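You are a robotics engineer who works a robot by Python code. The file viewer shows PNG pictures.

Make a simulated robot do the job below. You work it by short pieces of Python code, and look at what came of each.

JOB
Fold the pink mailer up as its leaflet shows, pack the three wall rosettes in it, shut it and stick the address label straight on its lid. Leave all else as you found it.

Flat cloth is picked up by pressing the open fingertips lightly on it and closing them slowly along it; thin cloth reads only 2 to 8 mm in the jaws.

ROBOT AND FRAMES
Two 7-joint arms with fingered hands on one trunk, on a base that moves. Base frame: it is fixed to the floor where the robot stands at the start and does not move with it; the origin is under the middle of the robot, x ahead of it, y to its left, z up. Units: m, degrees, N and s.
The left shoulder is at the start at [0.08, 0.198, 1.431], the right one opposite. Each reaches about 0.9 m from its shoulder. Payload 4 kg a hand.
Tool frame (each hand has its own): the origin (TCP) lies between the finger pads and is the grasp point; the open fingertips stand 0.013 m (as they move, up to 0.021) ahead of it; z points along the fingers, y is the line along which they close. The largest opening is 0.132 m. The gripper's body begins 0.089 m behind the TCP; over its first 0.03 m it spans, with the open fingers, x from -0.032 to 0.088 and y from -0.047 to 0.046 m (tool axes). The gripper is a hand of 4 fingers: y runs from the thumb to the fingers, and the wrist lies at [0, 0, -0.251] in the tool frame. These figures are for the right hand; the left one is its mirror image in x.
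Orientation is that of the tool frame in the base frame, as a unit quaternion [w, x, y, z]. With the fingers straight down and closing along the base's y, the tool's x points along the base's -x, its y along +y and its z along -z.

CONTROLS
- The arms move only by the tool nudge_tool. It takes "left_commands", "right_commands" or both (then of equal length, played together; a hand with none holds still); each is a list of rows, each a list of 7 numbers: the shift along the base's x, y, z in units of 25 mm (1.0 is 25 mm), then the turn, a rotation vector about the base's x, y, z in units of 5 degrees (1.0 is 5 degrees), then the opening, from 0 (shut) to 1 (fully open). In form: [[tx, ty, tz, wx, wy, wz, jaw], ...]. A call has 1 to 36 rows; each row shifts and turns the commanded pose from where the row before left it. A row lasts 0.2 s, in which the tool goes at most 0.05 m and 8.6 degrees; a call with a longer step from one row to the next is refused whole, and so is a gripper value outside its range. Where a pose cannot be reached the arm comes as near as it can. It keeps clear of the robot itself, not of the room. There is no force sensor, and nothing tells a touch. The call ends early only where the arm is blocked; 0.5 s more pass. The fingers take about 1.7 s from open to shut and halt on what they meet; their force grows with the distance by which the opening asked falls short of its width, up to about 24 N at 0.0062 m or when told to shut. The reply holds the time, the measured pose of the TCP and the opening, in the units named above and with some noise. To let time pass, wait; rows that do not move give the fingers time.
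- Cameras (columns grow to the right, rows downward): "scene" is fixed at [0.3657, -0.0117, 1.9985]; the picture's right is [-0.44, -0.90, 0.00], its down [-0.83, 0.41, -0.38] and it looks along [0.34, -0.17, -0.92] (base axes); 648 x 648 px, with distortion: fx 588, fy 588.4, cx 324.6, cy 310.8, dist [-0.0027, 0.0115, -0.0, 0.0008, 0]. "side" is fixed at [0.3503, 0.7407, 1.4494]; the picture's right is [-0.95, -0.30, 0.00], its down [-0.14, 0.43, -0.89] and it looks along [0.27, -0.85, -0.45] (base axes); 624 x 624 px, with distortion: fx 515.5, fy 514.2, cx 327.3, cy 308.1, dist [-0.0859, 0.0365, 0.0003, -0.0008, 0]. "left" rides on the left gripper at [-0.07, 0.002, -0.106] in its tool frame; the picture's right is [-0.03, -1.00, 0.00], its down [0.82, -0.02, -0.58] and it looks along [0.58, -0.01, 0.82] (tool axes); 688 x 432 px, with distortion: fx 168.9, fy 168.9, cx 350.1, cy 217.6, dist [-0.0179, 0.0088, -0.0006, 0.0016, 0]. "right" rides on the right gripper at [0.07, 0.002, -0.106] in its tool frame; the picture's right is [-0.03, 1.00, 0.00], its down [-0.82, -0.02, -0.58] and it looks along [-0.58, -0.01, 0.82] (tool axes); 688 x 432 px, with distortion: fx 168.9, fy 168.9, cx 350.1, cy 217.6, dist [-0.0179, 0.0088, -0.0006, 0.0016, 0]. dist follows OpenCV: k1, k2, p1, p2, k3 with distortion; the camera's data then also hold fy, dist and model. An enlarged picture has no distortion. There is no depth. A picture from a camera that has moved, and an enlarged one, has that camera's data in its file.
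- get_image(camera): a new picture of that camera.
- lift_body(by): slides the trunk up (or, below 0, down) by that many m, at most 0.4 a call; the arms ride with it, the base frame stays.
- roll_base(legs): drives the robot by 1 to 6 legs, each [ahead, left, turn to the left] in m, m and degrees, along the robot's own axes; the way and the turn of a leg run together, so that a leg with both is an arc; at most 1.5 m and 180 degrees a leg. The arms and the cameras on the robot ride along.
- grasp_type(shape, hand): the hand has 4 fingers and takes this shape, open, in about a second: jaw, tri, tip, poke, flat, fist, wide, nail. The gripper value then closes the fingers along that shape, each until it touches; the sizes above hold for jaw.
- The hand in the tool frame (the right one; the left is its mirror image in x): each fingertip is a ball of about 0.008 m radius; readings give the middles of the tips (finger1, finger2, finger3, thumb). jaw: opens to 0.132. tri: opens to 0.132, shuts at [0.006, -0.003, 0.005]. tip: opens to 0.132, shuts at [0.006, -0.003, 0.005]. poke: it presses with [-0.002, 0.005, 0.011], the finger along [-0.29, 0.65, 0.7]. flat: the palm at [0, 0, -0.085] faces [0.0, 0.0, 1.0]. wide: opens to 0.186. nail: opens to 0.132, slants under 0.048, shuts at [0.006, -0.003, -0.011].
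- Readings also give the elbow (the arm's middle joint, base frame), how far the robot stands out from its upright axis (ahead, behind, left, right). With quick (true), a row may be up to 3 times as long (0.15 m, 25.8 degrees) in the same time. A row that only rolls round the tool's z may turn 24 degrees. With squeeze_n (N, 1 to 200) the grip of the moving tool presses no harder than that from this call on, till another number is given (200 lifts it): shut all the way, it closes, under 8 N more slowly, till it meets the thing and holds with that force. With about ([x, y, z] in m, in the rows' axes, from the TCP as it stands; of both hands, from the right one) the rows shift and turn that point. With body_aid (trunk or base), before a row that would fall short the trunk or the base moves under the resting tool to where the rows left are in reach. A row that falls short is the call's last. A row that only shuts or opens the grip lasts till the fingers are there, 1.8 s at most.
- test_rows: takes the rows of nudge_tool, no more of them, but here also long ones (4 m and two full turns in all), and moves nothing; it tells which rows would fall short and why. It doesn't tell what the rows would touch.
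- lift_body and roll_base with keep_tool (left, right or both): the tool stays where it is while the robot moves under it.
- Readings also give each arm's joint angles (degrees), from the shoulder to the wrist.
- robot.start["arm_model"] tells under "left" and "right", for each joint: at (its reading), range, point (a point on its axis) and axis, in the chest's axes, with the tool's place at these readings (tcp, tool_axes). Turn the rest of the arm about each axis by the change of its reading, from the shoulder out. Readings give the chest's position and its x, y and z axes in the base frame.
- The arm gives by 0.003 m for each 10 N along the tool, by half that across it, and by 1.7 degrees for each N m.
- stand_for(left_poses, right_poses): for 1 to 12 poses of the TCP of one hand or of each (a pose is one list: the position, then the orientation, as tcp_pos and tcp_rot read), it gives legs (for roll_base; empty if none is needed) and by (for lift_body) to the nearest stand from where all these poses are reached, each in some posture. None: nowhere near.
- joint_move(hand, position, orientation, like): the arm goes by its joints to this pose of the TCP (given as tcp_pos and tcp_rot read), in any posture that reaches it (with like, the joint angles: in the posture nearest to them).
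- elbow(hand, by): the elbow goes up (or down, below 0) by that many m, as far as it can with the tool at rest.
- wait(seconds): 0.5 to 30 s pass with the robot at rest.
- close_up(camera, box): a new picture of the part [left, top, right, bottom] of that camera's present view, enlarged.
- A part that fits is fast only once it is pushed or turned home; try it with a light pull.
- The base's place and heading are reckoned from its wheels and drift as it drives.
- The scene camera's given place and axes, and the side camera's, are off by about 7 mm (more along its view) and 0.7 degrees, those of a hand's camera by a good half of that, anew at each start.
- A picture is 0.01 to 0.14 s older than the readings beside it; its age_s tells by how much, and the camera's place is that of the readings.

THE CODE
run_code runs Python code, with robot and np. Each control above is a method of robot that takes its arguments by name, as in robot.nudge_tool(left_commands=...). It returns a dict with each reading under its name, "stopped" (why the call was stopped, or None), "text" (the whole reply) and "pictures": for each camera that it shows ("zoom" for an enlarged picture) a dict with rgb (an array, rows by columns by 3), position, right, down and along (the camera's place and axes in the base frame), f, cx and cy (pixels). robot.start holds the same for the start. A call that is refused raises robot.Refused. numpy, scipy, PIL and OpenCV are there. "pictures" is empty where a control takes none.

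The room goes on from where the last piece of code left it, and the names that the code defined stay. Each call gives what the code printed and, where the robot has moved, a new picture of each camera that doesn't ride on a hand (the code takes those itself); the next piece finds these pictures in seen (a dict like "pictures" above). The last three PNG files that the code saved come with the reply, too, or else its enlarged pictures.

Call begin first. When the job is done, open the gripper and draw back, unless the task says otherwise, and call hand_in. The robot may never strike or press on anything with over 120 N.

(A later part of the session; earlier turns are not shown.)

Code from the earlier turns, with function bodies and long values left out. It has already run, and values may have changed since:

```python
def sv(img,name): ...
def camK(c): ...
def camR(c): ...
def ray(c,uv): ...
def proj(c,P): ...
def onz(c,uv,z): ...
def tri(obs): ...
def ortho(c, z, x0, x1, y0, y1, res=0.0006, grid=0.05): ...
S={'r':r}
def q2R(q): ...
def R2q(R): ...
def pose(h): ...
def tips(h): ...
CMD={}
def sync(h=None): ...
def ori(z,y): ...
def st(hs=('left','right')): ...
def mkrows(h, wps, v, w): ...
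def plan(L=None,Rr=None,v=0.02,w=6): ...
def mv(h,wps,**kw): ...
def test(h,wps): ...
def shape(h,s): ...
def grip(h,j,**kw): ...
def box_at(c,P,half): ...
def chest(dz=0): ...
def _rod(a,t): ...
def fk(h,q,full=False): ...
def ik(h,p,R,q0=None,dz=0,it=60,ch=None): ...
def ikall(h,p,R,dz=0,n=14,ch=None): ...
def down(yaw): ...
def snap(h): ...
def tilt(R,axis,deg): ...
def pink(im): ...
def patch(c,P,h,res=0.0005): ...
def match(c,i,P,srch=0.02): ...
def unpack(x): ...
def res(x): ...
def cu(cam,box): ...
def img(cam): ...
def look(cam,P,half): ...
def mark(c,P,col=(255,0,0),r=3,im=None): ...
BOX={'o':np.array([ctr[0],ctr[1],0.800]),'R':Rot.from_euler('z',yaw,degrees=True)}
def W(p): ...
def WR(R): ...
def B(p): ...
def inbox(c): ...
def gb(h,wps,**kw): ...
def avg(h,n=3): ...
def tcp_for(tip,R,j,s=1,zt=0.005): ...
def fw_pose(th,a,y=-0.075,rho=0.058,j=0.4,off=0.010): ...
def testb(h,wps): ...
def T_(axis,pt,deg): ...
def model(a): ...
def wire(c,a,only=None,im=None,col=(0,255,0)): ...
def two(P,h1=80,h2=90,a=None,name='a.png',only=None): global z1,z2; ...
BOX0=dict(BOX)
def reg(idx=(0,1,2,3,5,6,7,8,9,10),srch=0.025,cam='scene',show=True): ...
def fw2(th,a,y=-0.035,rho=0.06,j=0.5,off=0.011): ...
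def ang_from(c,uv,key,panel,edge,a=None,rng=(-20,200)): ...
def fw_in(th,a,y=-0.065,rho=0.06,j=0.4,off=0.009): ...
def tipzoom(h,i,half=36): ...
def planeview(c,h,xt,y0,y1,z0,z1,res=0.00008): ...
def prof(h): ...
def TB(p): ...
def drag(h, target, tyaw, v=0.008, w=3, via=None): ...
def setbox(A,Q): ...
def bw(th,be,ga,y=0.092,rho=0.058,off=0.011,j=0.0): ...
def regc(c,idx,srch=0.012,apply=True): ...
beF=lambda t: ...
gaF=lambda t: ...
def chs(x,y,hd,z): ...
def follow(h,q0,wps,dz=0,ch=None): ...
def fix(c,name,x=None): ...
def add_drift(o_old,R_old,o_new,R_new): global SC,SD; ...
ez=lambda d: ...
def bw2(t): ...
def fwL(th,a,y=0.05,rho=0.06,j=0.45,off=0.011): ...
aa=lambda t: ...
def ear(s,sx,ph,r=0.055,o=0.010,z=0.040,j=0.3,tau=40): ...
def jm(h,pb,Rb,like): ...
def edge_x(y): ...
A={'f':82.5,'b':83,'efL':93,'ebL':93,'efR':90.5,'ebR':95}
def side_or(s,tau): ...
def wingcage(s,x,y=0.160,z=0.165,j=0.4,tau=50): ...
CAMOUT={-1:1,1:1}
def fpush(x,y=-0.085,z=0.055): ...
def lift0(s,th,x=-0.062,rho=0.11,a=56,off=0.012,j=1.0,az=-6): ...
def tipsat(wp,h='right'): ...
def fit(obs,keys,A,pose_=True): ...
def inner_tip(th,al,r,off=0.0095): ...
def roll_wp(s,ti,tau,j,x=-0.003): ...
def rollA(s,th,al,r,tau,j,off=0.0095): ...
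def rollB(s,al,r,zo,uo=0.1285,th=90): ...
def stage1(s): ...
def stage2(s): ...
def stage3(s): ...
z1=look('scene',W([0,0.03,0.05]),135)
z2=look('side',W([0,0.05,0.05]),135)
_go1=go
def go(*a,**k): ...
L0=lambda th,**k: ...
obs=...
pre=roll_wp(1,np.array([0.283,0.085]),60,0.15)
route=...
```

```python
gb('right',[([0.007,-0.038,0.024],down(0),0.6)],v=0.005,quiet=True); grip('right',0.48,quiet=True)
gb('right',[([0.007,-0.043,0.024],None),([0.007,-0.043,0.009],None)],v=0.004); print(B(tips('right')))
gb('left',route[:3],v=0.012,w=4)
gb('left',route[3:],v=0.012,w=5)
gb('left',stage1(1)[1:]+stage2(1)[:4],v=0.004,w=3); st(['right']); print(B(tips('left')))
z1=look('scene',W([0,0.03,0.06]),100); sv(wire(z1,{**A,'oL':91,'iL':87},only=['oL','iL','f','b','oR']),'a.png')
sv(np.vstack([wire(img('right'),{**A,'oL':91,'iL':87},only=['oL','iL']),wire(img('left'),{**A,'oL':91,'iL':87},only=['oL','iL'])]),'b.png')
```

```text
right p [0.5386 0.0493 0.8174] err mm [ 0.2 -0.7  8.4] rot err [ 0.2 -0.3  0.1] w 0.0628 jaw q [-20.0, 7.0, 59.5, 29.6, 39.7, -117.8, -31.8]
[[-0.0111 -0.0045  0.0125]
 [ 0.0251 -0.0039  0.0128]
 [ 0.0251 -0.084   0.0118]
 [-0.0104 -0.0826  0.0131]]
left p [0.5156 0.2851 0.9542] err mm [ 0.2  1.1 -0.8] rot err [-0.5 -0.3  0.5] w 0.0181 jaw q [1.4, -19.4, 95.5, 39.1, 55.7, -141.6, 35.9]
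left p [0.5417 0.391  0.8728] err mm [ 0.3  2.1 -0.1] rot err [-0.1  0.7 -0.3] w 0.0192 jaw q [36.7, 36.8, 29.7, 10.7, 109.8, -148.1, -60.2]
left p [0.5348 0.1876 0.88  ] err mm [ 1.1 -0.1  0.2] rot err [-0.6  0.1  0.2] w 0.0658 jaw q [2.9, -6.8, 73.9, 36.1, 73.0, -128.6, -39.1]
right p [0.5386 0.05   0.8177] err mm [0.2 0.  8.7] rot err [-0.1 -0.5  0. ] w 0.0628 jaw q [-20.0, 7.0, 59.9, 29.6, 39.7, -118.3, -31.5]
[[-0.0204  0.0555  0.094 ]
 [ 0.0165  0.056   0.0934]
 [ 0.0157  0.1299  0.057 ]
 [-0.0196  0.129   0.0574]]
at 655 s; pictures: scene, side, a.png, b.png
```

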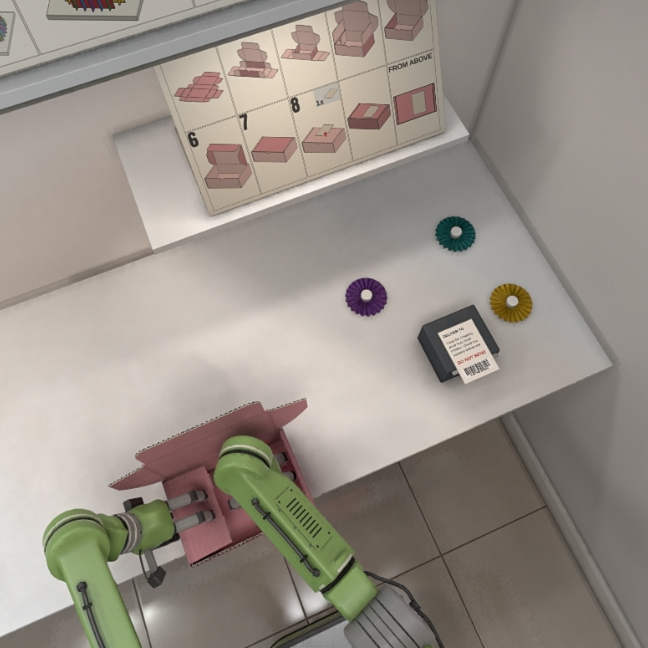

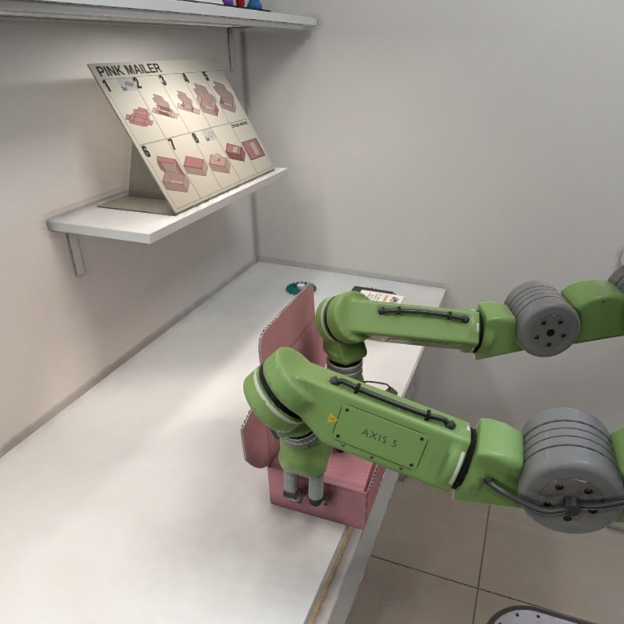

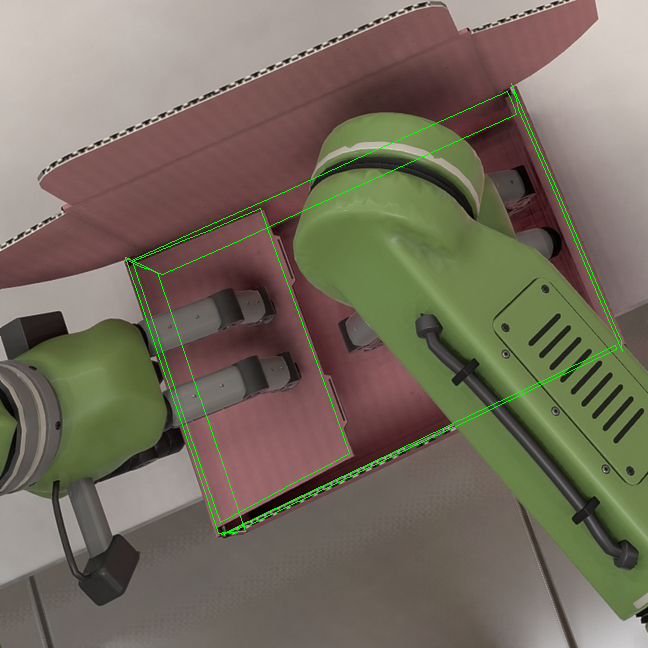

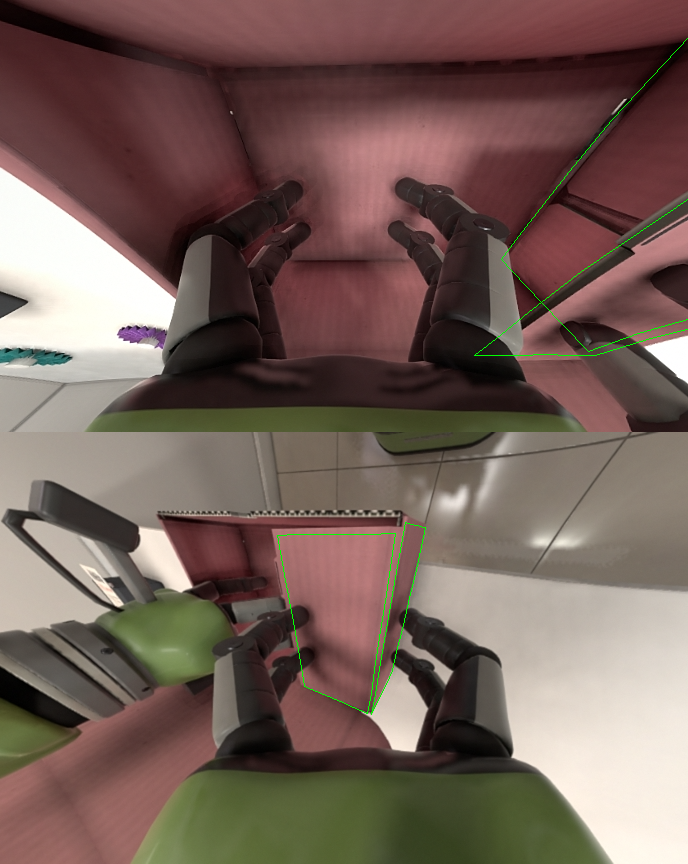

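```python
gb('left',stage2(1)[4:]+stage3(1)[:2],v=0.003,w=3); print(B(tips('left')))
a=cu('right',[369,30,688,230])['rgb']
gb('left',[([-0.003,0.111,0.0455],side_or(1,3),0.15)],v=0.002)
gb('left',[([-0.003,0.1145,0.046],side_or(1,3),0.15)],v=0.002)
grip('left',0.0); print(B(tips('left'))); S['r']=robot.wait(seconds=1)
b=cu('right',[369,30,688,230])['rgb']; c=cu('left',[170,40,489,240])['rgb']
sv(np.clip(np.vstack([a,b,c])*1.4,0,255),'b.png')
```

```text
left p [0.5331 0.199  0.8438] err mm [-1.1 -1.1 -1.2] rot err [-0.5  0.4  0.5] w 0.0321 jaw q [-10.7, -2.9, 68.7, 36.6, 44.6, -129.7, -31.2]
[[-0.0216  0.0849  0.0384]
 [ 0.0146  0.0846  0.039 ]
 [ 0.014   0.1254  0.041 ]
 [-0.0221  0.1261  0.0407]]
left p [0.5356 0.2022 0.8452] err mm [ 1.3 -2.  -0.3] rot err [-0.3  0.3  0.3] w 0.0244 jaw q [-7.2, -4.6, 69.6, 37.6, 49.4, -128.4, -34.4]
left p [0.5358 0.2061 0.8441] err mm [ 1.3 -1.6 -1.9] rot err [-0.4  0.2  0.5] w 0.0224 jaw q [-6.8, -4.6, 69.6, 37.7, 49.5, -128.4, -34.8]
left p [0.5347 0.2066 0.8427] err mm [ 0.2 -1.1 -3.3] rot err [-0.2  0.4  0.5] w 0.0203 jaw q [-6.7, -4.8, 69.7, 37.8, 49.4, -128.5, -34.7]
[[-0.0212  0.104   0.0425]
 [ 0.0157  0.1046  0.0423]
 [ 0.0151  0.123   0.0398]
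 [-0.0212  0.1241  0.0415]]
at 662 s; pictures: scene, side, b.png
```

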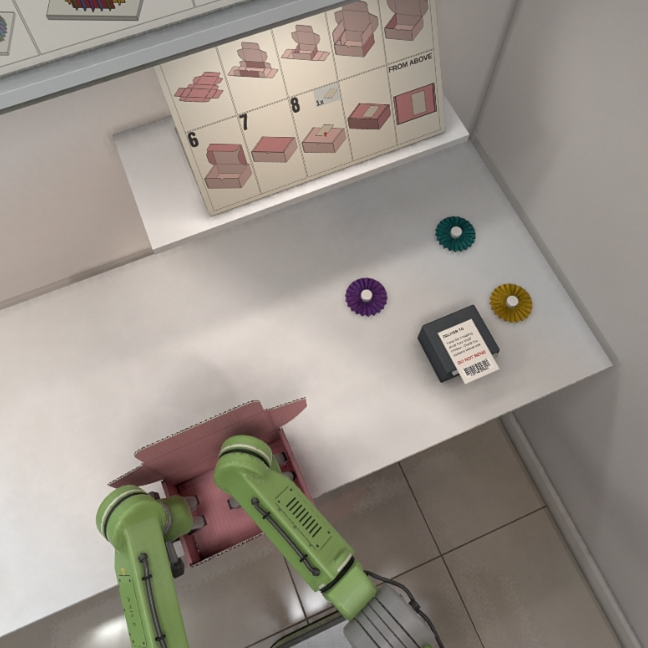

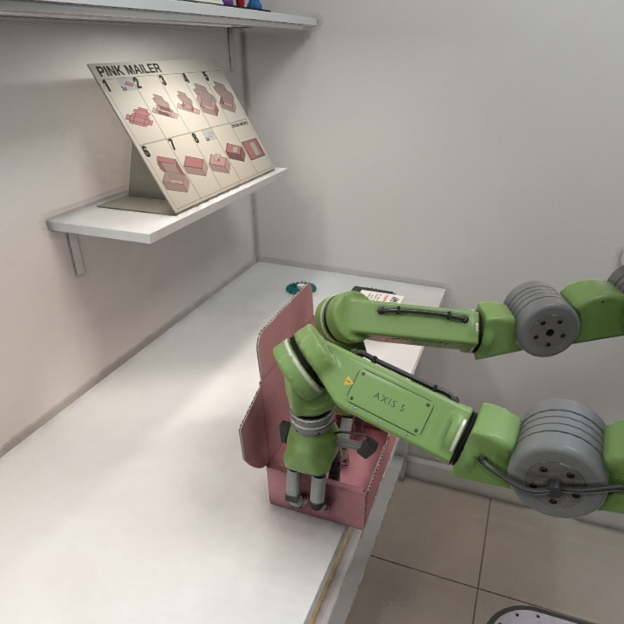

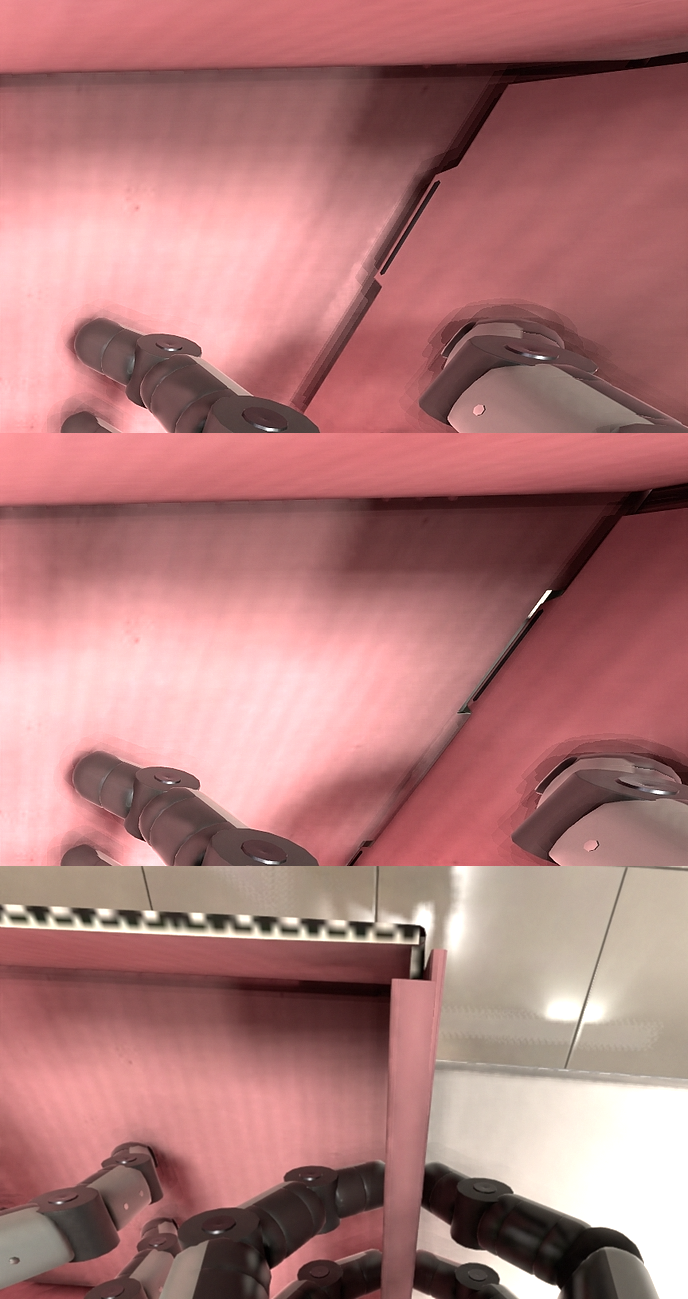

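```python
st()
print(BOX, A)
```

```text
left p [0.535  0.2067 0.8427] err mm [ 0.5 -1.  -3.3] rot err [-0.2  0.3  0.5] w 0.02 jaw q [-6.7, -4.7, 69.7, 37.7, 49.4, -128.4, -34.8]
right p [0.5396 0.0507 0.8167] err mm [1.2 0.7 7.7] rot err [ 0.1 -0.6 -0.1] w 0.063 jaw q [-20.1, 7.0, 60.0, 29.6, 39.9, -118.3, -31.3]
{'o': array([0.5331, 0.0932, 0.8   ]), 'R': Rotation.from_matrix(array([[ 0.9993,  0.0382,  0.    ],
                            [-0.0382,  0.9993, -0.    ],
                            [-0.    ,  0.    ,  1.    ]]))} {'f': 87.4, 'b': 90.4, 'efL': 91.5, 'ebL': 91.3, 'efR': 90.5, 'ebR': 95, 'oR': 89, 'iR': 180, 'l': -3.1, 'oL': 37.9, 'iL': -0.1}
at 662 s; pictures: none, as the robot has not moved
```

```python
A['oL']=89;A['iL']=180
grip('left',0.15); grip('left',0.28); st(['left'])
c=cu('right',[369,30,688,230]); sv(c['rgb'],'a.png')
two([0,0.08,0.04],60,80,None,'b.png')
```

```text
left p [0.5376 0.2078 0.8451] err mm [ 3.1  0.1 -0.9] rot err [-0.2  0.2  0.5] w 0.019 jaw q [-6.7, -4.7, 69.8, 37.8, 49.5, -128.6, -34.8]
left p [0.5359 0.2074 0.8453] err mm [ 1.4 -0.3 -0.7] rot err [-0.2  0.2  0.3] w 0.0378 jaw q [-6.7, -4.7, 69.9, 37.7, 49.6, -128.7, -34.8]
left p [0.5359 0.2074 0.8453] err mm [ 1.4 -0.3 -0.7] rot err [-0.2  0.2  0.3] w 0.0378 jaw q [-6.7, -4.7, 69.9, 37.7, 49.6, -128.7, -34.8]
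at 664 s; pictures: scene, side, a.png, b.png
```

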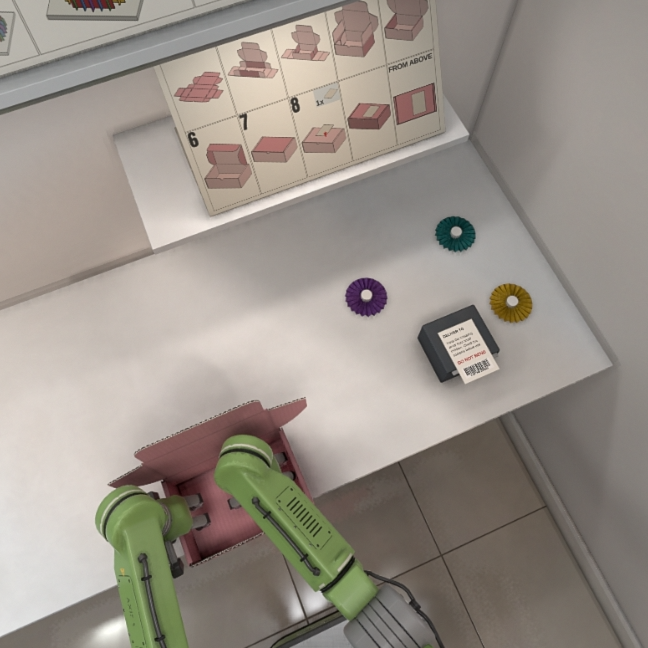

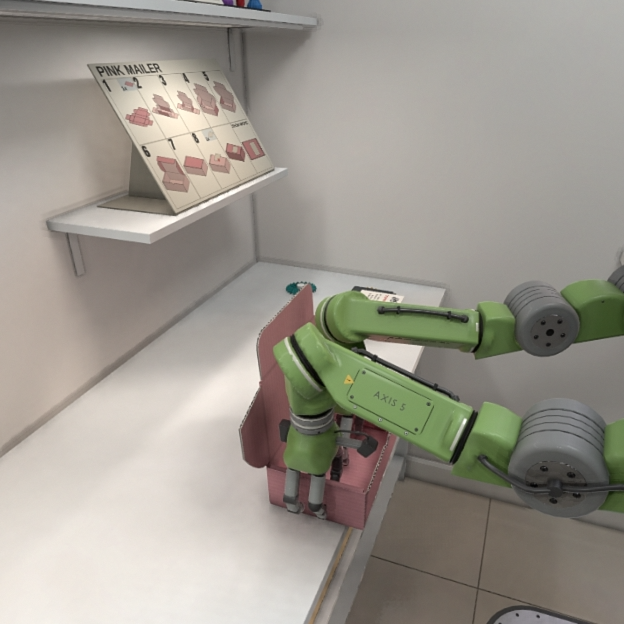

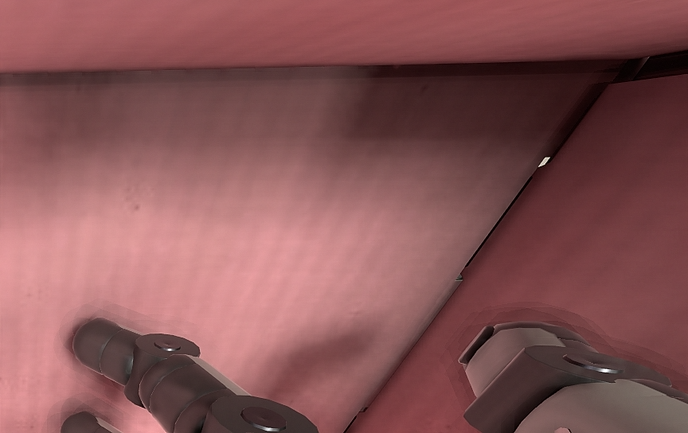

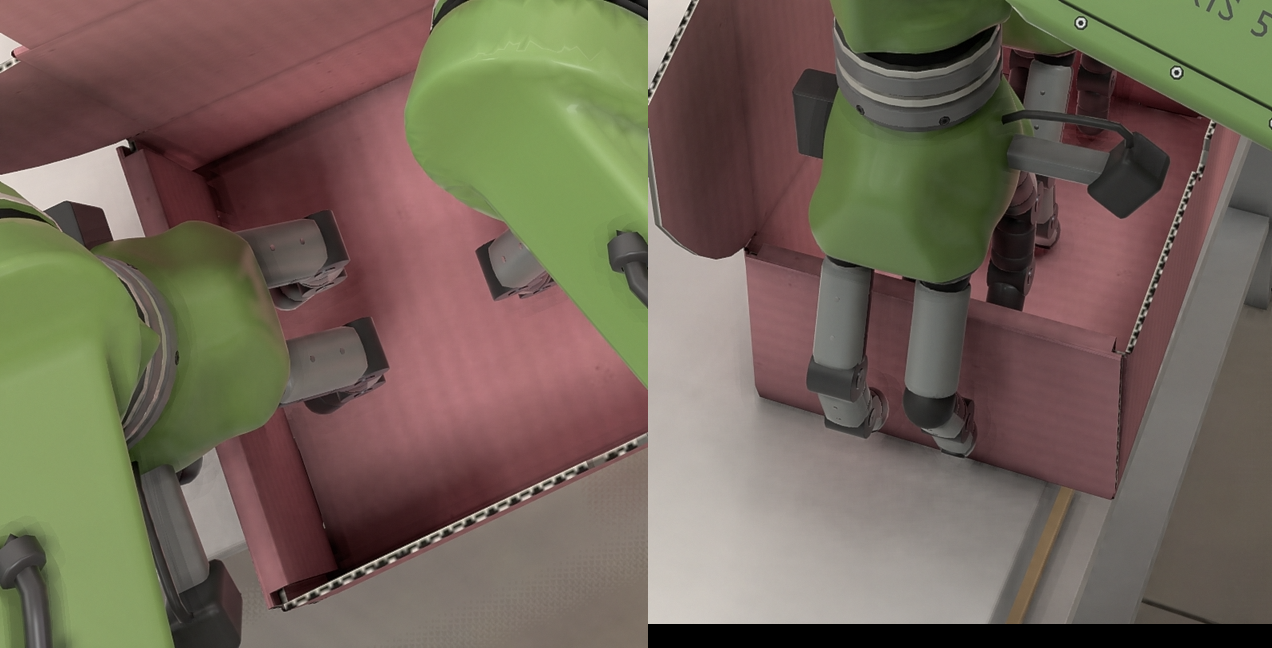

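```python
grip('left',0.36)
gb('right',[([0.0,-0.043,0.05],None,0.4),([-0.005,-0.043,0.125],None,0.4)],v=0.015)
c=cu('right',[369,30,688,230]); 
c2=img('right'); sv(np.vstack([c['rgb'],c2['rgb']]),'a.png')
two([0,0.0,0.04],100,110,A,'b.png')
```

```text
left p [0.5358 0.2074 0.8452] err mm [ 1.3 -0.3 -0.8] rot err [-0.2  0.3  0.3] w 0.0474 jaw q [-6.7, -4.7, 69.9, 37.7, 49.6, -128.7, -34.8]
right p [0.5254 0.0514 0.925 ] err mm [-1.  1. -0.] rot err [-0.1  0.   0.1] w 0.0531 jaw q [-20.7, 3.8, 80.3, 23.3, 51.6, -137.0, -18.9]
at 667 s; pictures: scene, side, a.png, b.png
```

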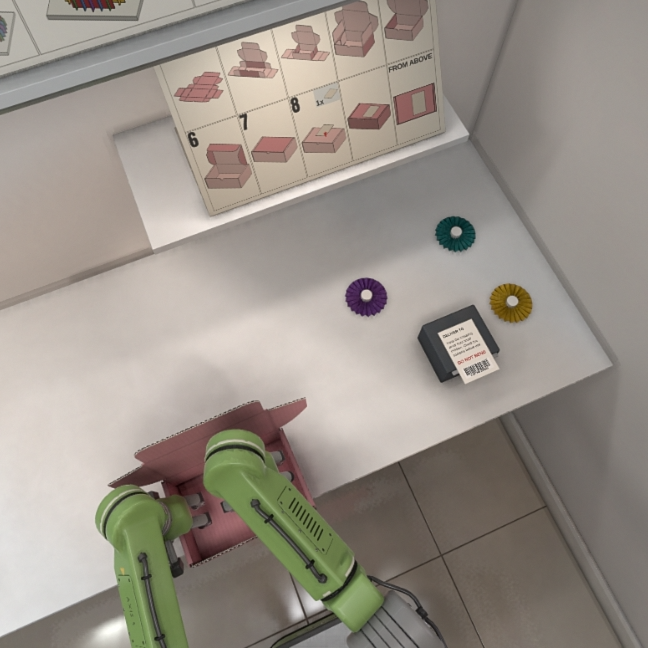

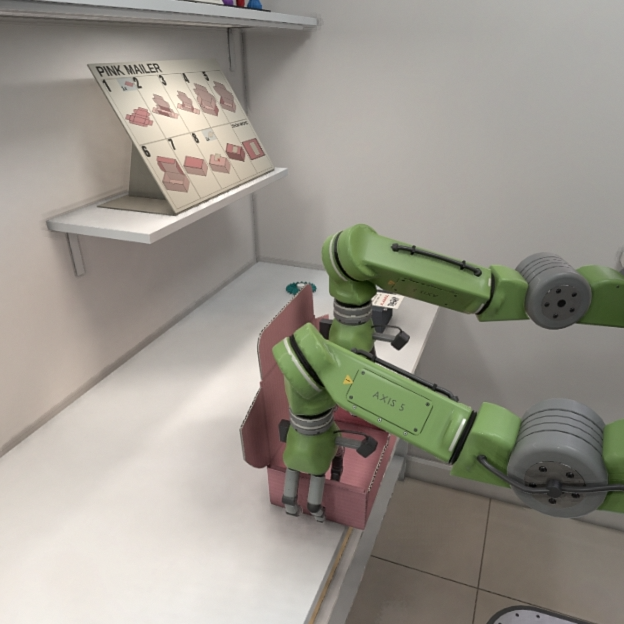

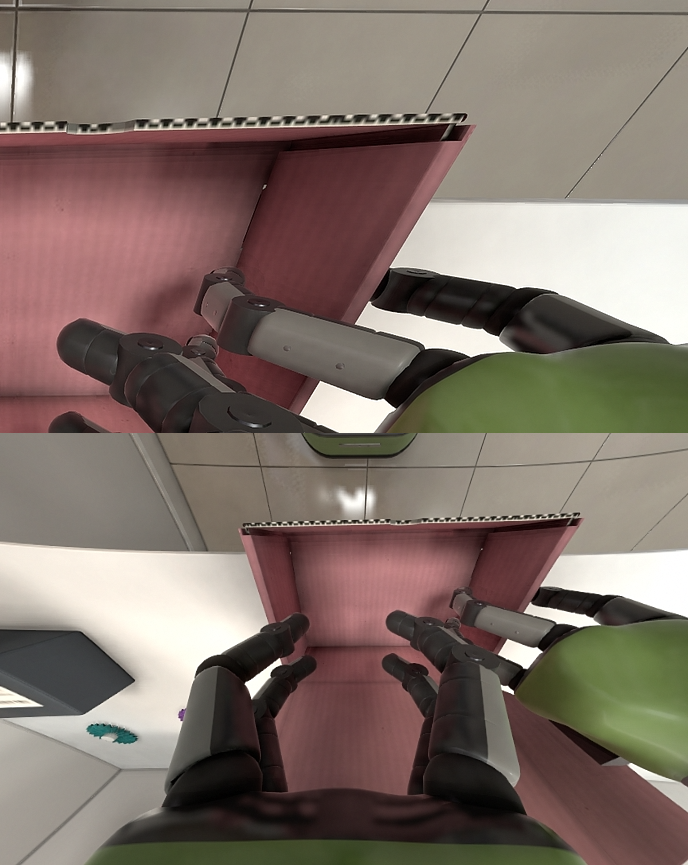

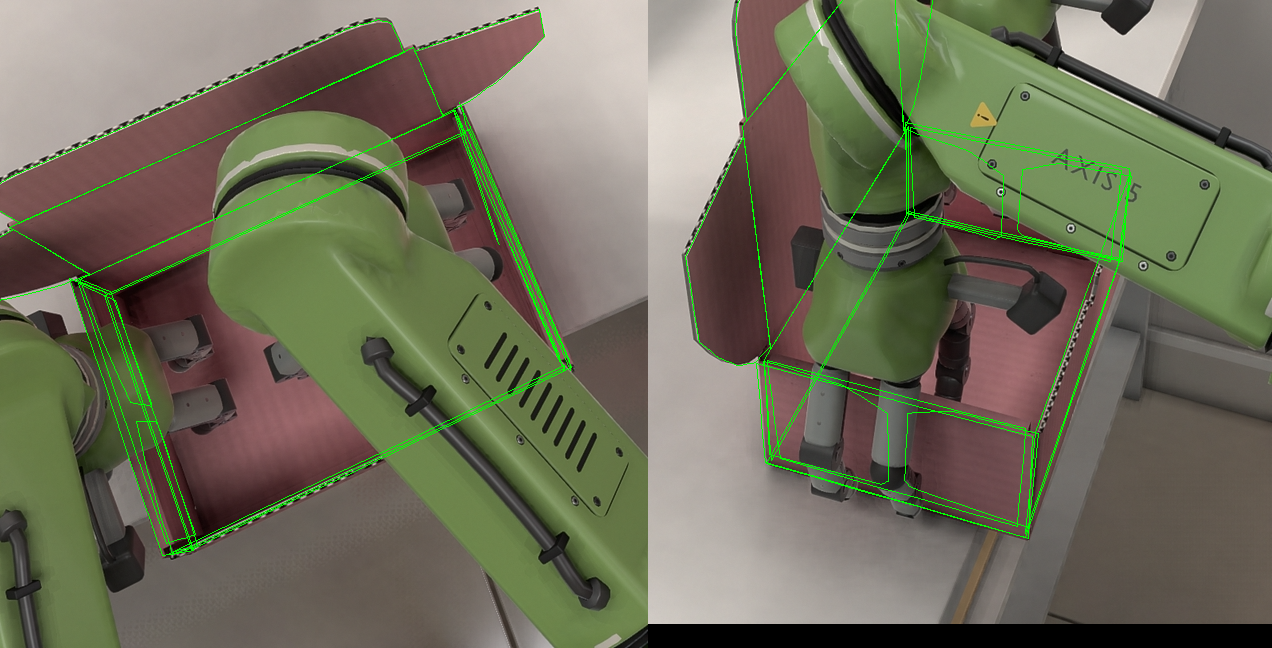

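```python
pT=BOX0['R'].inv().apply(BOX['o']-BOX0['o']); print(pT, np.degrees((BOX0['R'].inv()*BOX['R']).as_rotvec()))
print(S['r'].keys())
print({k:S['r'][k] for k in S['r'] if 'chest' in k or 'base' in k or 'trunk' in k})
print(robot.start['arm_model']['left'])
```

```text
[-0.0593  0.1172  0.    ] [0.     0.     1.4514]
dict_keys(['stopped', 'text', 't', 'left_tcp_pos', 'left_tcp_rot', 'left_grip_width', 'left_shape', 'left_fingertips', 'left_joint angles', 'left_elbow', 'right_tcp_pos', 'right_tcp_rot', 'right_grip_width', 'right_shape', 'right_fingertips', 'right_joint angles', 'right_elbow', "right joints allow a turn about the tool's z of", 'trunk travel left (down, up)', 'robot x, y, heading', 'stands out', 'chest position', 'chest axes', 'pictures'])
{'trunk travel left (down, up)': [-0.679, 0.161], 'chest position': [-0.003, 0.11, 1.2686], 'chest axes': [[0.9981, -0.0612, -0.0024], [0.0612, 0.9981, -0.0003], [0.0024, 0.0002, 1.0]]}
{'at': [22.09, -40.32, 63.17, 85.48, 126.92, 138.83, -165.17], 'range': [[-107.0, 107.0], [-66.0, 124.0], [-26.0, 95.0], [2.0, 147.0], [-164.0, 164.0], [-164.0, 164.0], [-172.0, 172.0]], 'point': [[0.0787, 0.1976, 0.1002], [0.0788, 0.1976, 0.0002], [-0.0218, 0.1567, -0.1279], [0.0695, 0.1937, -0.2686], [0.1659, 0.2328, -0.272], [0.3484, 0.3069, -0.2066], [0.3484, 0.3069, -0.2766]], 'axis': [[-0.0008, 0.0, 1.0], [0.3761, -0.9266, 0.0003], [0.3761, -0.9266, 0.0003], [0.3761, -0.9266, 0.0003], [-0.8793, -0.357, -0.3152], [-0.8377, 0.2215, 0.4992], [-0.0011, 0.0001, 1.0]], 'slides': [False, False, False, False, False, False, False], 'tcp': [0.3486, 0.3068, -0.458], 'tool_axes': [[-1.0, -0.0002, -0.0011], [-0.0002, 1.0, -0.0001], [0.0011, -0.0001, -1.0]]}
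at 667 s; pictures: none, as the robot has not moved
```

```python
gb('left',[([-0.002,0.1145,0.045],None,0.3)],v=0.01)
grip('left',0.12); grip('left',0.0,squeeze_n=18); st(['left'])
drag('left',(-0.012,0.117),0.5,v=0.005)
grip('left',0.3,squeeze_n=200)
two([0,0.0,0.04],100,110,A,'b.png')
```

```text
left p [0.5378 0.2074 0.8446] err mm [ 2.3 -0.3 -0.4] rot err [-0.2  0.3  0.3] w 0.04 jaw q [-6.6, -5.0, 70.1, 37.9, 49.6, -128.7, -34.8]
left p [0.5369 0.2065 0.8449] err mm [ 1.4 -1.2 -0.1] rot err [-0.2  0.3  0.3] w 0.0153 jaw q [-6.6, -5.0, 70.1, 37.9, 49.6, -128.7, -34.8]
left p [0.5368 0.2066 0.8446] err mm [ 1.3 -1.1 -0.4] rot err [-0.3  0.3  0.2] w 0.0065 jaw q [-6.7, -4.9, 70.0, 37.8, 49.6, -128.8, -34.8]
left p [0.5368 0.2066 0.8446] err mm [ 1.3 -1.1 -0.4] rot err [-0.3  0.3  0.2] w 0.0065 jaw q [-6.7, -4.9, 70.0, 37.8, 49.6, -128.8, -34.8]
left p [0.5863 0.2038 0.8432] err mm [ 1.8 -0.6 -1.8] rot err [-0.5  0.4  0.6] w 0.0065 jaw q [-5.9, 10.7, 58.8, 30.5, 46.8, -124.1, -39.2]
left p [0.5866 0.2052 0.8438] err mm [ 2.1  0.8 -1.2] rot err [-0.4  0.5  0.3] w 0.0394 jaw q [-5.9, 10.7, 58.9, 30.5, 46.9, -124.2, -39.6]
at 674 s; pictures: scene, side, b.png
```

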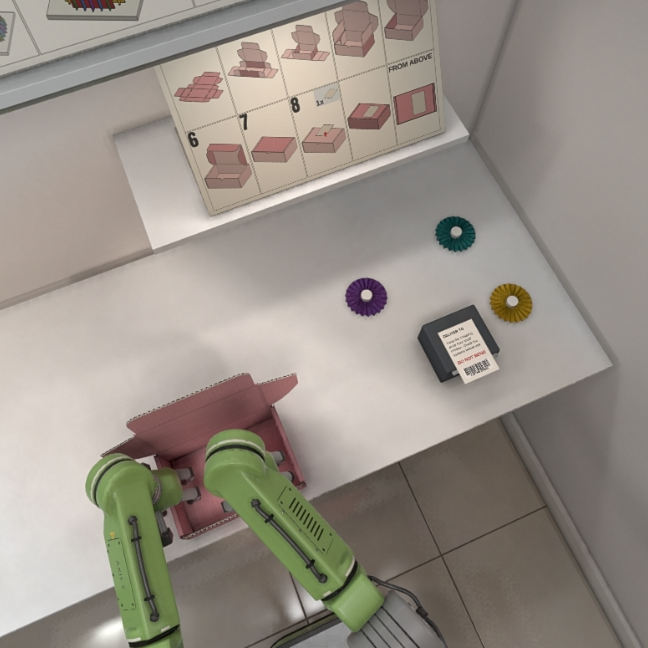

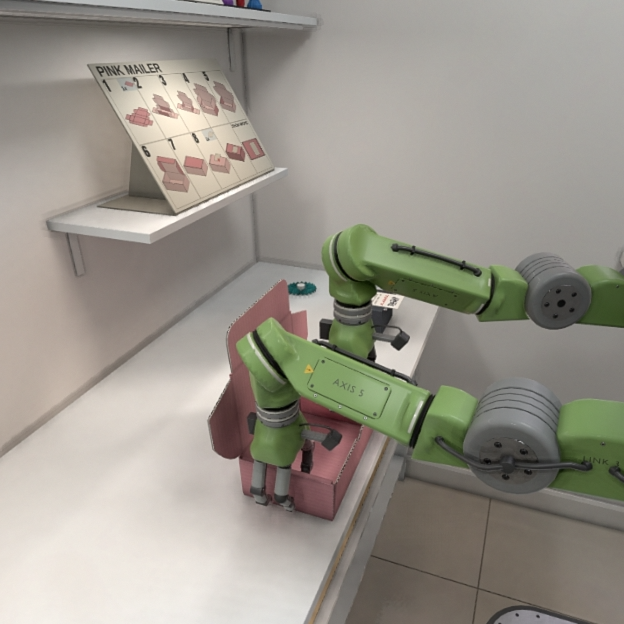

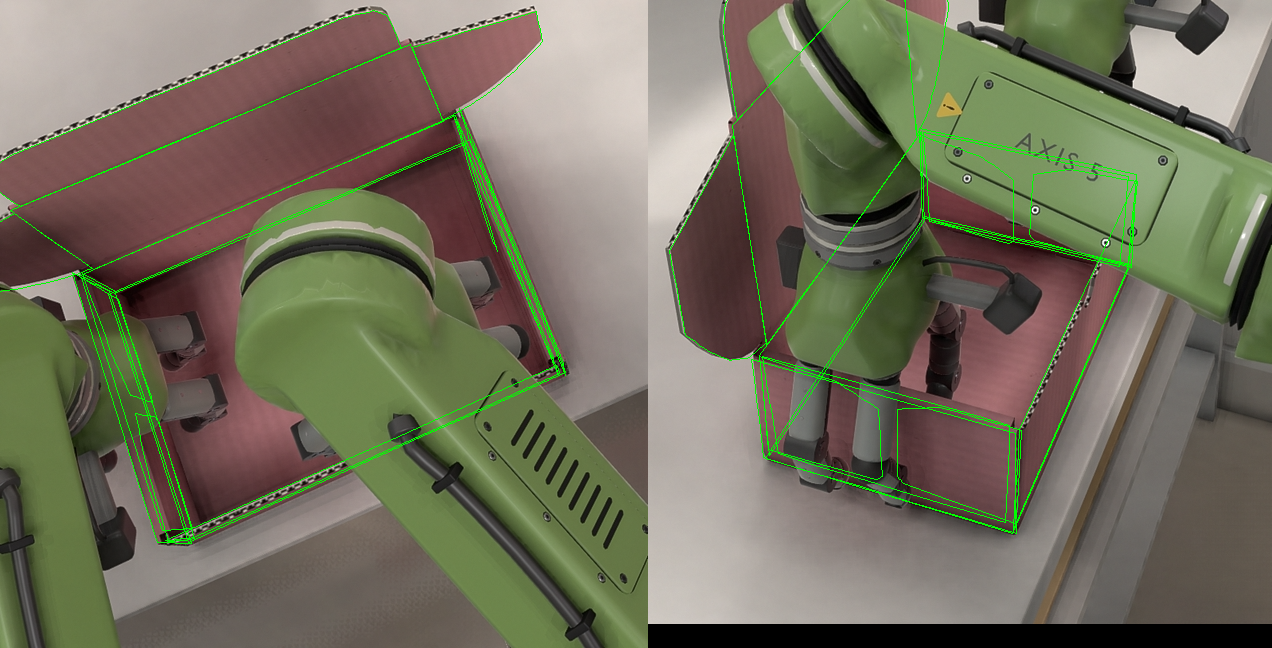

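```python
gb('left',[([-0.005,0.115,0.08],None,0.3),([-0.02,0.12,0.12],None,0.3)],v=0.015)
def wingpose(s,th,thh,d=0.050,z=0.172,pitch=0,xc=0.081,camup=True):
    e=lambda t:np.array([-np.sin(np.radians(t)),s*np.cos(np.radians(t)),0])
    P=np.array([xc,s*0.107,z])+d*e(th)
    zt=-e(thh)*np.cos(np.radians(pitch))+np.array([0,0,-np.sin(np.radians(pitch))])
    up=np.array([0,0,1.])*(1 if camup else -1); xt=-s*up; yt=np.cross(zt,xt); yt/=np.linalg.norm(yt)
    R=ori(zt,yt); return (P-0.005*zt,R)
c0,C0=chest(0)
for dx in (0.06,0.10,0.13):
  for dz in (0,-0.05):
    ch=(c0+C0[:,0]*dx+np.array([0,0,dz]),C0)
    for s,h in ((1,'left'),(-1,'right')):
        path=[wingpose(s,t,th) for t,th in [(0,15),(30,35),(60,60),(90,80),(110,90),(130,100)]]
        sols=ikall(h,W(path[0][0]),WR(path[0][1]),ch=ch)
        print(dx,dz,h,len(sols))
        for q in sols: print('    ',follow(h,q,path,ch=ch))
```

```text
left p [0.5679 0.2115 0.9195] err mm [ 1.   0.6 -0.5] rot err [-0.4  0.3  0.3] w 0.0395 jaw q [-5.5, 4.9, 75.6, 27.1, 55.3, -136.8, -31.3]
0.06 0 left 2
     [([26, 19, 50, 5, 131, -125, 28], 0.0), ([27, -22, 82, 19, 122, -98, 19], 0.0), ([17, -59, 92, 46, 115, -55, -1], 0.1), ([-8, -54, 61, 82, 122, -2, -31], 0.2), ([-23, -33, 30, 102, 102, 28, -28], 0.0), ([-33, -24, 27, 97, 87, 52, -28], 0.0)]
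     [([26, 18, 43, 18, -136, 125, 125], 0.0), ([27, -21, 72, 32, -119, 98, 144], 0.0), ([17, -57, 87, 51, -96, 55, 153], 0.1), ([-8, -54, 62, 81, -55, 2, 144], 0.2), ([-23, -32, 27, 103, -63, -28, 166], 0.0), ([-32, -4, -12, 121, -59, -52, 170], 7.0)]
0.06 0 right 2
     [([22, 16, 54, 5, 129, -121, 26], 0.0), ([22, -24, 84, 19, 120, -93, 16], 0.0), ([10, -60, 92, 47, 115, -49, -4], 0.1), ([-15, -46, 50, 89, 123, 6, -36], 0.1), ([-28, -29, 27, 101, 98, 34, -28], 0.0), ([-37, -21, 25, 96, 85, 56, -29], 0.0)]
     [([22, 15, 47, 18, -133, 121, 128], 0.0), ([22, -23, 75, 32, -116, 93, 145], 0.0), ([10, -58, 88, 50, -92, 48, 153], 0.2), ([-15, -46, 51, 89, -56, -6, 149], 0.3), ([-29, -29, 28, 101, -65, -34, 170], 0.3), ([-36, -1, -12, 120, -57, -56, 170], 11.5)]
0.06 -0.05 left 2
     [([26, 14, 61, 6, 132, -125, 35], 0.0), ([27, -26, 90, 21, 121, -98, 25], 0.0), ([17, -62, 93, 57, 106, -54, 11], 0.0), ([-8, -64, 76, 81, 34, -4, 58], 0.3), ([-23, -64, 82, 73, 86, 27, -10], 0.0), ([-33, -54, 83, 64, 79, 51, -17], 0.0)]
     [([26, 13, 53, 21, -135, 125, 133], 0.0), ([27, -24, 80, 36, -120, 98, 151], 0.0), ([17, -62, 93, 57, -102, 54, 163], 0.2), ([-8, -64, 77, 78, -81, 1, 170], 6.2), ([-23, -55, 68, 84, -67, -28, 170], 0.1), ([-33, -30, 39, 98, -59, -53, 170], 0.3)]
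0.06 -0.05 right 2
     [([22, 11, 64, 6, 130, -121, 33], 0.0), ([22, -29, 93, 21, 119, -93, 22], 0.0), ([10, -63, 93, 58, 105, -47, 9], 0.0), ([-15, -64, 79, 77, 111, 6, -24], 0.3), ([-29, -51, 66, 83, 96, 34, -25], 0.1), ([-37, -40, 64, 76, 84, 56, -28], 0.0)]
     [([22, 10, 56, 21, -132, 121, 136], 0.0), ([22, -27, 82, 35, -118, 93, 152], 0.0), ([10, -63, 92, 59, -100, 47, 164], 0.1), ([-15, -64, 79, 77, -67, -6, 160], 0.3), ([-28, -49, 63, 85, -65, -34, 170], 0.1), ([-37, -21, 28, 102, -57, -58, 170], 0.2)]
0.1 0 left 2
     [([28, 6, 65, 5, 133, -128, 31], 0.1), ([30, -33, 91, 19, 123, -102, 19], 0.0), ([19, -64, 82, 64, 113, -58, 5], 0.0), ([-10, -55, 50, 96, 112, 0, -22], 0.2), ([-27, -39, 28, 107, 94, 33, -23], 0.0), ([-38, -31, 28, 102, 83, 57, -27], 0.0)]
     [([28, 5, 52, 26, -138, 129, 127], 0.0), ([30, -30, 74, 41, -121, 102, 144], 0.0), ([19, -64, 82, 63, -98, 58, 153], 0.2), ([-10, -56, 50, 96, -71, 0, 161], 0.2), ([-27, -33, 18, 114, -65, -33, 170], 0.2), ([-36, -10, -12, 128, -57, -56, 170], 14.4)]
0.1 0 right 2
     [([24, 3, 68, 5, 131, -123, 28], 0.0), ([25, -36, 93, 20, 122, -97, 16], 0.1), ([12, -63, 79, 67, 111, -50, 2], 0.0), ([-18, -49, 42, 100, 110, 9, -25], 0.3), ([-33, -37, 29, 105, 91, 39, -24], 0.1), ([-43, -28, 29, 98, 80, 62, -28], 0.0)]
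     [([24, 2, 55, 26, -134, 124, 130], 0.0), ([25, -33, 76, 42, -118, 96, 146], 0.0), ([12, -64, 80, 66, -95, 50, 155], 0.0), ([-18, -48, 41, 101, -65, -10, 159], 0.1), ([-33, -21, 1, 122, -63, -40, 170], 0.3), ([-40, -10, -5, 123, -56, -60, 170], 19.3)]
0.1 -0.05 left 2
     [([28, 1, 74, 7, 134, -129, 38], 0.1), ([30, -37, 93, 32, 122, -102, 28], 0.0), ([19, -63, 78, 78, 103, -57, 19], 0.1), ([-10, -64, 62, 97, 1, -6, 92], 0.3), ([-27, -39, 30, 115, -53, -36, 157], 0.0), ([-38, -25, 20, 115, -57, -60, 170], 0.3)]
     [([28, 1, 61, 28, -136, 129, 134], 0.0), ([30, -35, 82, 44, -122, 102, 150], 0.0), ([19, -63, 77, 79, -108, 57, 168], 0.1), ([-10, -64, 62, 97, -2, -6, 95], 0.3), ([-27, -39, 30, 115, -53, -36, 157], 0.0), ([-38, -25, 20, 115, -57, -60, 170], 0.3)]
0.1 -0.05 right 2
     [([24, -2, 77, 6, 132, -124, 35], 0.1), ([25, -40, 93, 35, 120, -96, 26], 0.2), ([12, -64, 77, 80, 100, -50, 17], 0.0), ([-18, -64, 65, 94, 118, 10, -34], 0.2), ([-33, -49, 50, 100, 97, 40, -31], 0.2), ([-43, -39, 50, 93, 83, 63, -34], 0.0)]
     [([24, -2, 64, 28, -133, 124, 137], 0.0), ([25, -38, 85, 44, -119, 96, 152], 0.0), ([12, -64, 77, 79, -105, 50, 170], 0.9), ([-18, -64, 65, 94, -57, -10, 151], 0.2), ([-33, -48, 49, 101, -62, -41, 170], 0.1), ([-43, -13, 4, 122, -56, -65, 170], 0.3)]
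0.13 0 left 2
     [([30, -3, 73, 6, 134, -131, 33], 0.0), ([32, -41, 93, 27, 124, -105, 21], 0.0), ([25, -64, 93, 45, 122, -72, 0], 34.1), ([2, -64, 93, 35, 162, -45, -52], 81.2), ([-31, -28, 0, 127, 94, 38, -26], 0.0), ([-43, -20, 1, 121, 81, 63, -31], 0.0)]
     [([30, -3, 56, 32, -139, 132, 127], 0.0), ([32, -37, 75, 48, -123, 105, 143], 0.0), ([22, -63, 70, 79, -102, 61, 157], 0.1), ([-12, -54, 38, 107, -72, -2, 163], 0.1), ([-31, -22, -12, 134, -64, -38, 170], 3.2), ([-39, -10, -20, 136, -56, -59, 170], 22.4)]
0.13 0 right 2
     [([26, -7, 77, 5, 132, -126, 30], 0.0), ([27, -44, 92, 31, 122, -100, 19], 0.0), ([14, -63, 68, 81, 109, -52, 7], 0.1), ([-21, -49, 33, 109, 102, 13, -19], 0.1), ([-38, -40, 27, 109, 86, 45, -22], 0.1), ([-47, -32, 29, 102, 77, 67, -29], 0.0)]
     [([26, -7, 60, 32, -136, 126, 130], 0.1), ([27, -40, 77, 48, -120, 99, 145], 0.0), ([14, -64, 69, 80, -98, 52, 159], 0.0), ([-21, -49, 32, 110, -71, -13, 167], 0.1), ([-37, -19, -12, 133, -61, -44, 170], 7.1), ([-44, -7, -19, 134, -55, -64, 170], 26.8)]
0.13 -0.05 left 2
     [([30, -8, 82, 8, 136, -132, 40], 0.1), ([32, -45, 93, 40, 123, -105, 31], 0.0), ([22, -64, 68, 90, 103, -61, 22], 0.1), ([-12, -61, 47, 111, -13, -9, 107], 0.2), ([-31, -39, 20, 125, -55, -41, 162], 0.2), ([-42, -12, -12, 137, -56, -65, 170], 2.2)]
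     [([30, -7, 65, 34, -138, 132, 134], 0.0), ([32, -41, 83, 51, -123, 105, 149], 0.0), ([22, -64, 68, 90, -110, 61, 169], 0.0), ([-12, -64, 52, 108, -20, -7, 114], 0.3), ([-31, -39, 21, 124, -56, -41, 162], 0.0), ([-42, -12, -12, 137, -56, -65, 170], 2.2)]
0.13 -0.05 right 2
     [([26, -11, 86, 7, 133, -126, 36], 0.0), ([27, -48, 93, 43, 121, -99, 29], 0.1), ([14, -63, 66, 93, 99, -52, 21], 0.1), ([-21, -64, 55, 104, 113, 14, -30], 0.2), ([-38, -51, 46, 106, 92, 46, -30], 0.2), ([-47, -41, 47, 98, 80, 68, -35], 0.0)]
     [([26, -10, 68, 34, -134, 127, 137], 0.0), ([27, -45, 85, 51, -121, 99, 151], 0.0), ([14, -64, 67, 91, -106, 53, 170], 4.1), ([-21, -64, 55, 104, -60, -14, 157], 0.2), ([-38, -45, 36, 113, -61, -47, 170], 0.1), ([-47, -8, -12, 134, -55, -70, 170], 6.1)]
at 676 s; pictures: scene, side
```

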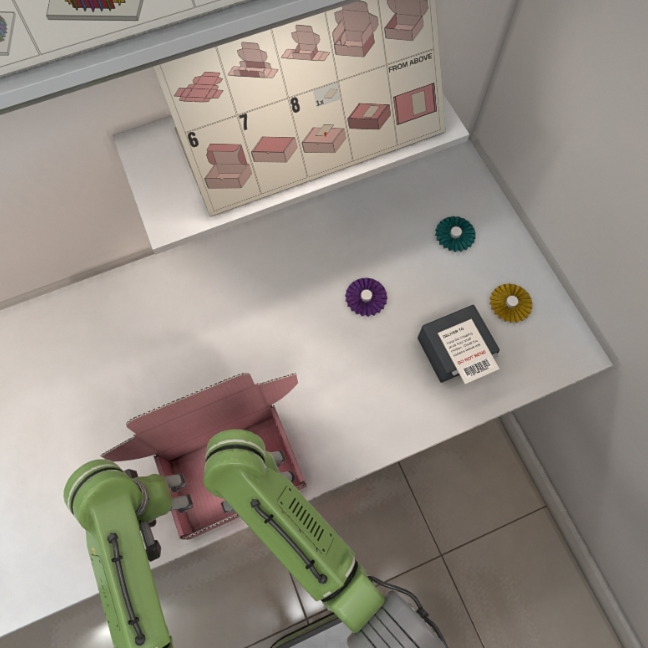

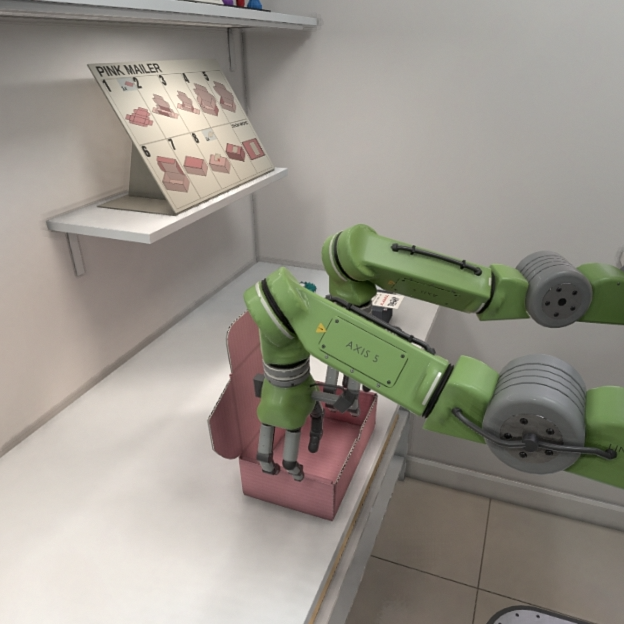

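```python
for dx,dy,dz in [(0.04,0.0,0.0),(0.03,0.07,0.0),(0.03,0.10,0.0),(0.05,0.10,0.0),(0.05,0.10,0.03),(0.03,0.14,0.0)]:
    ch=(c0+C0[:,0]*dx+C0[:,1]*dy+np.array([0,0,dz]),C0)
    s,h=1,'left'
    path=[wingpose(s,t,th,pitch=5) for t,th in [(0,20),(20,30),(40,45),(60,60),(90,80),(110,90),(130,100)]]
    q=[26, 19, 50, 5, 131, -125, 28]
    print(dx,dy,dz); print('    ',follow(h,q,path,ch=ch))
    print('    holder',follow('right',S['r']['right_joint angles'],[([0.0,-0.06,0.009],down(0)),([0.0,-0.06,0.11],down(0))],ch=ch))
two([0.04,0.0,0.13],110,130,A,'b.png',only=['l','t','wL','wR','oL','oR','f'])
```

```text
0.04 0.0 0.0
     [([25, 15, 56, 8, 122, -115, 26], 0.0), ([26, -7, 73, 16, 117, -102, 24], 0.0), ([23, -34, 89, 29, 110, -80, 17], 0.1), ([15, -55, 93, 46, 104, -52, 9], 0.0), ([-7, -64, 86, 63, 94, -3, -3], 0.0), ([-21, -59, 83, 62, 88, 25, -9], 0.0), ([-31, -49, 82, 54, 82, 48, -15], 0.0)]
    holder [([-18, 6, 59, 31, 40, -118, -33], 0.0), ([-18, 5, 74, 27, 50, -135, -22], 0.0)]
0.03 0.07 0.0
     [([17, 8, 61, 11, 118, -104, 23], 0.0), ([17, -13, 76, 19, 113, -90, 21], 0.0), ([12, -38, 89, 32, 106, -66, 13], 0.1), ([1, -55, 93, 46, 101, -36, 4], 0.1), ([-22, -56, 84, 59, 94, 14, -10], 0.0), ([-33, -48, 81, 55, 86, 39, -14], 0.0), ([-40, -35, 78, 46, 80, 59, -18], 0.0)]
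    holder [([-10, 3, 60, 33, 40, -119, -40], 0.0), ([-10, 3, 75, 29, 51, -136, -29], 0.0)]
0.03 0.1 0.0
     [([14, 5, 63, 12, 117, -100, 22], 0.1), ([13, -15, 78, 21, 112, -85, 19], 0.0), ([7, -39, 90, 33, 105, -60, 12], 0.1), ([-5, -55, 92, 46, 100, -29, 2], 0.1), ([-27, -53, 83, 56, 92, 21, -11], 0.0), ([-37, -43, 81, 51, 84, 44, -15], 0.0), ([-43, -30, 76, 42, 78, 63, -19], 0.0)]
    holder [([-6, 2, 61, 34, 40, -119, -44], 0.1), ([-6, 2, 76, 30, 52, -137, -32], 0.0)]
0.05 0.1 0.0
     [([14, -1, 69, 13, 117, -100, 23], 0.0), ([13, -22, 83, 22, 112, -86, 19], 0.0), ([8, -46, 93, 36, 106, -61, 11], 0.2), ([-5, -60, 92, 51, 100, -29, 1], 0.2), ([-29, -56, 82, 62, 92, 23, -12], 0.0), ([-40, -47, 79, 56, 84, 47, -16], 0.0), ([-46, -33, 76, 46, 77, 66, -20], 0.0)]
    holder [([-7, -4, 65, 37, 41, -121, -43], 0.1), ([-7, -5, 81, 32, 53, -138, -31], 0.0)]
0.05 0.1 0.03
     [([14, 2, 63, 13, 117, -100, 19], 0.0), ([13, -19, 77, 21, 113, -86, 15], 0.0), ([8, -42, 88, 34, 109, -61, 6], 0.1), ([-5, -57, 89, 47, 110, -29, -9], 0.0), ([-29, -41, 55, 78, 102, 24, -24], 0.0), ([-40, -32, 50, 75, 89, 47, -23], 0.0), ([-46, -21, 48, 67, 80, 66, -25], 0.0)]
    holder [([-7, -3, 60, 37, 38, -115, -45], 0.1), ([-7, -5, 76, 35, 49, -134, -34], 0.0)]
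0.03 0.14 0.0
     [([9, 3, 65, 13, 115, -93, 20], 0.2), ([7, -18, 79, 22, 110, -79, 17], 0.0), ([1, -40, 90, 34, 103, -52, 9], 0.0), ([-12, -53, 92, 45, 99, -20, -1], 0.2), ([-34, -47, 83, 52, 89, 28, -12], 0.0), ([-43, -36, 79, 45, 82, 50, -16], 0.0), ([-48, -22, 74, 36, 76, 68, -19], 0.0)]
    holder [([-2, 1, 61, 35, 41, -120, -48], 0.2), ([-2, 1, 76, 31, 52, -138, -37], 0.0)]
at 676 s; pictures: b.png
```

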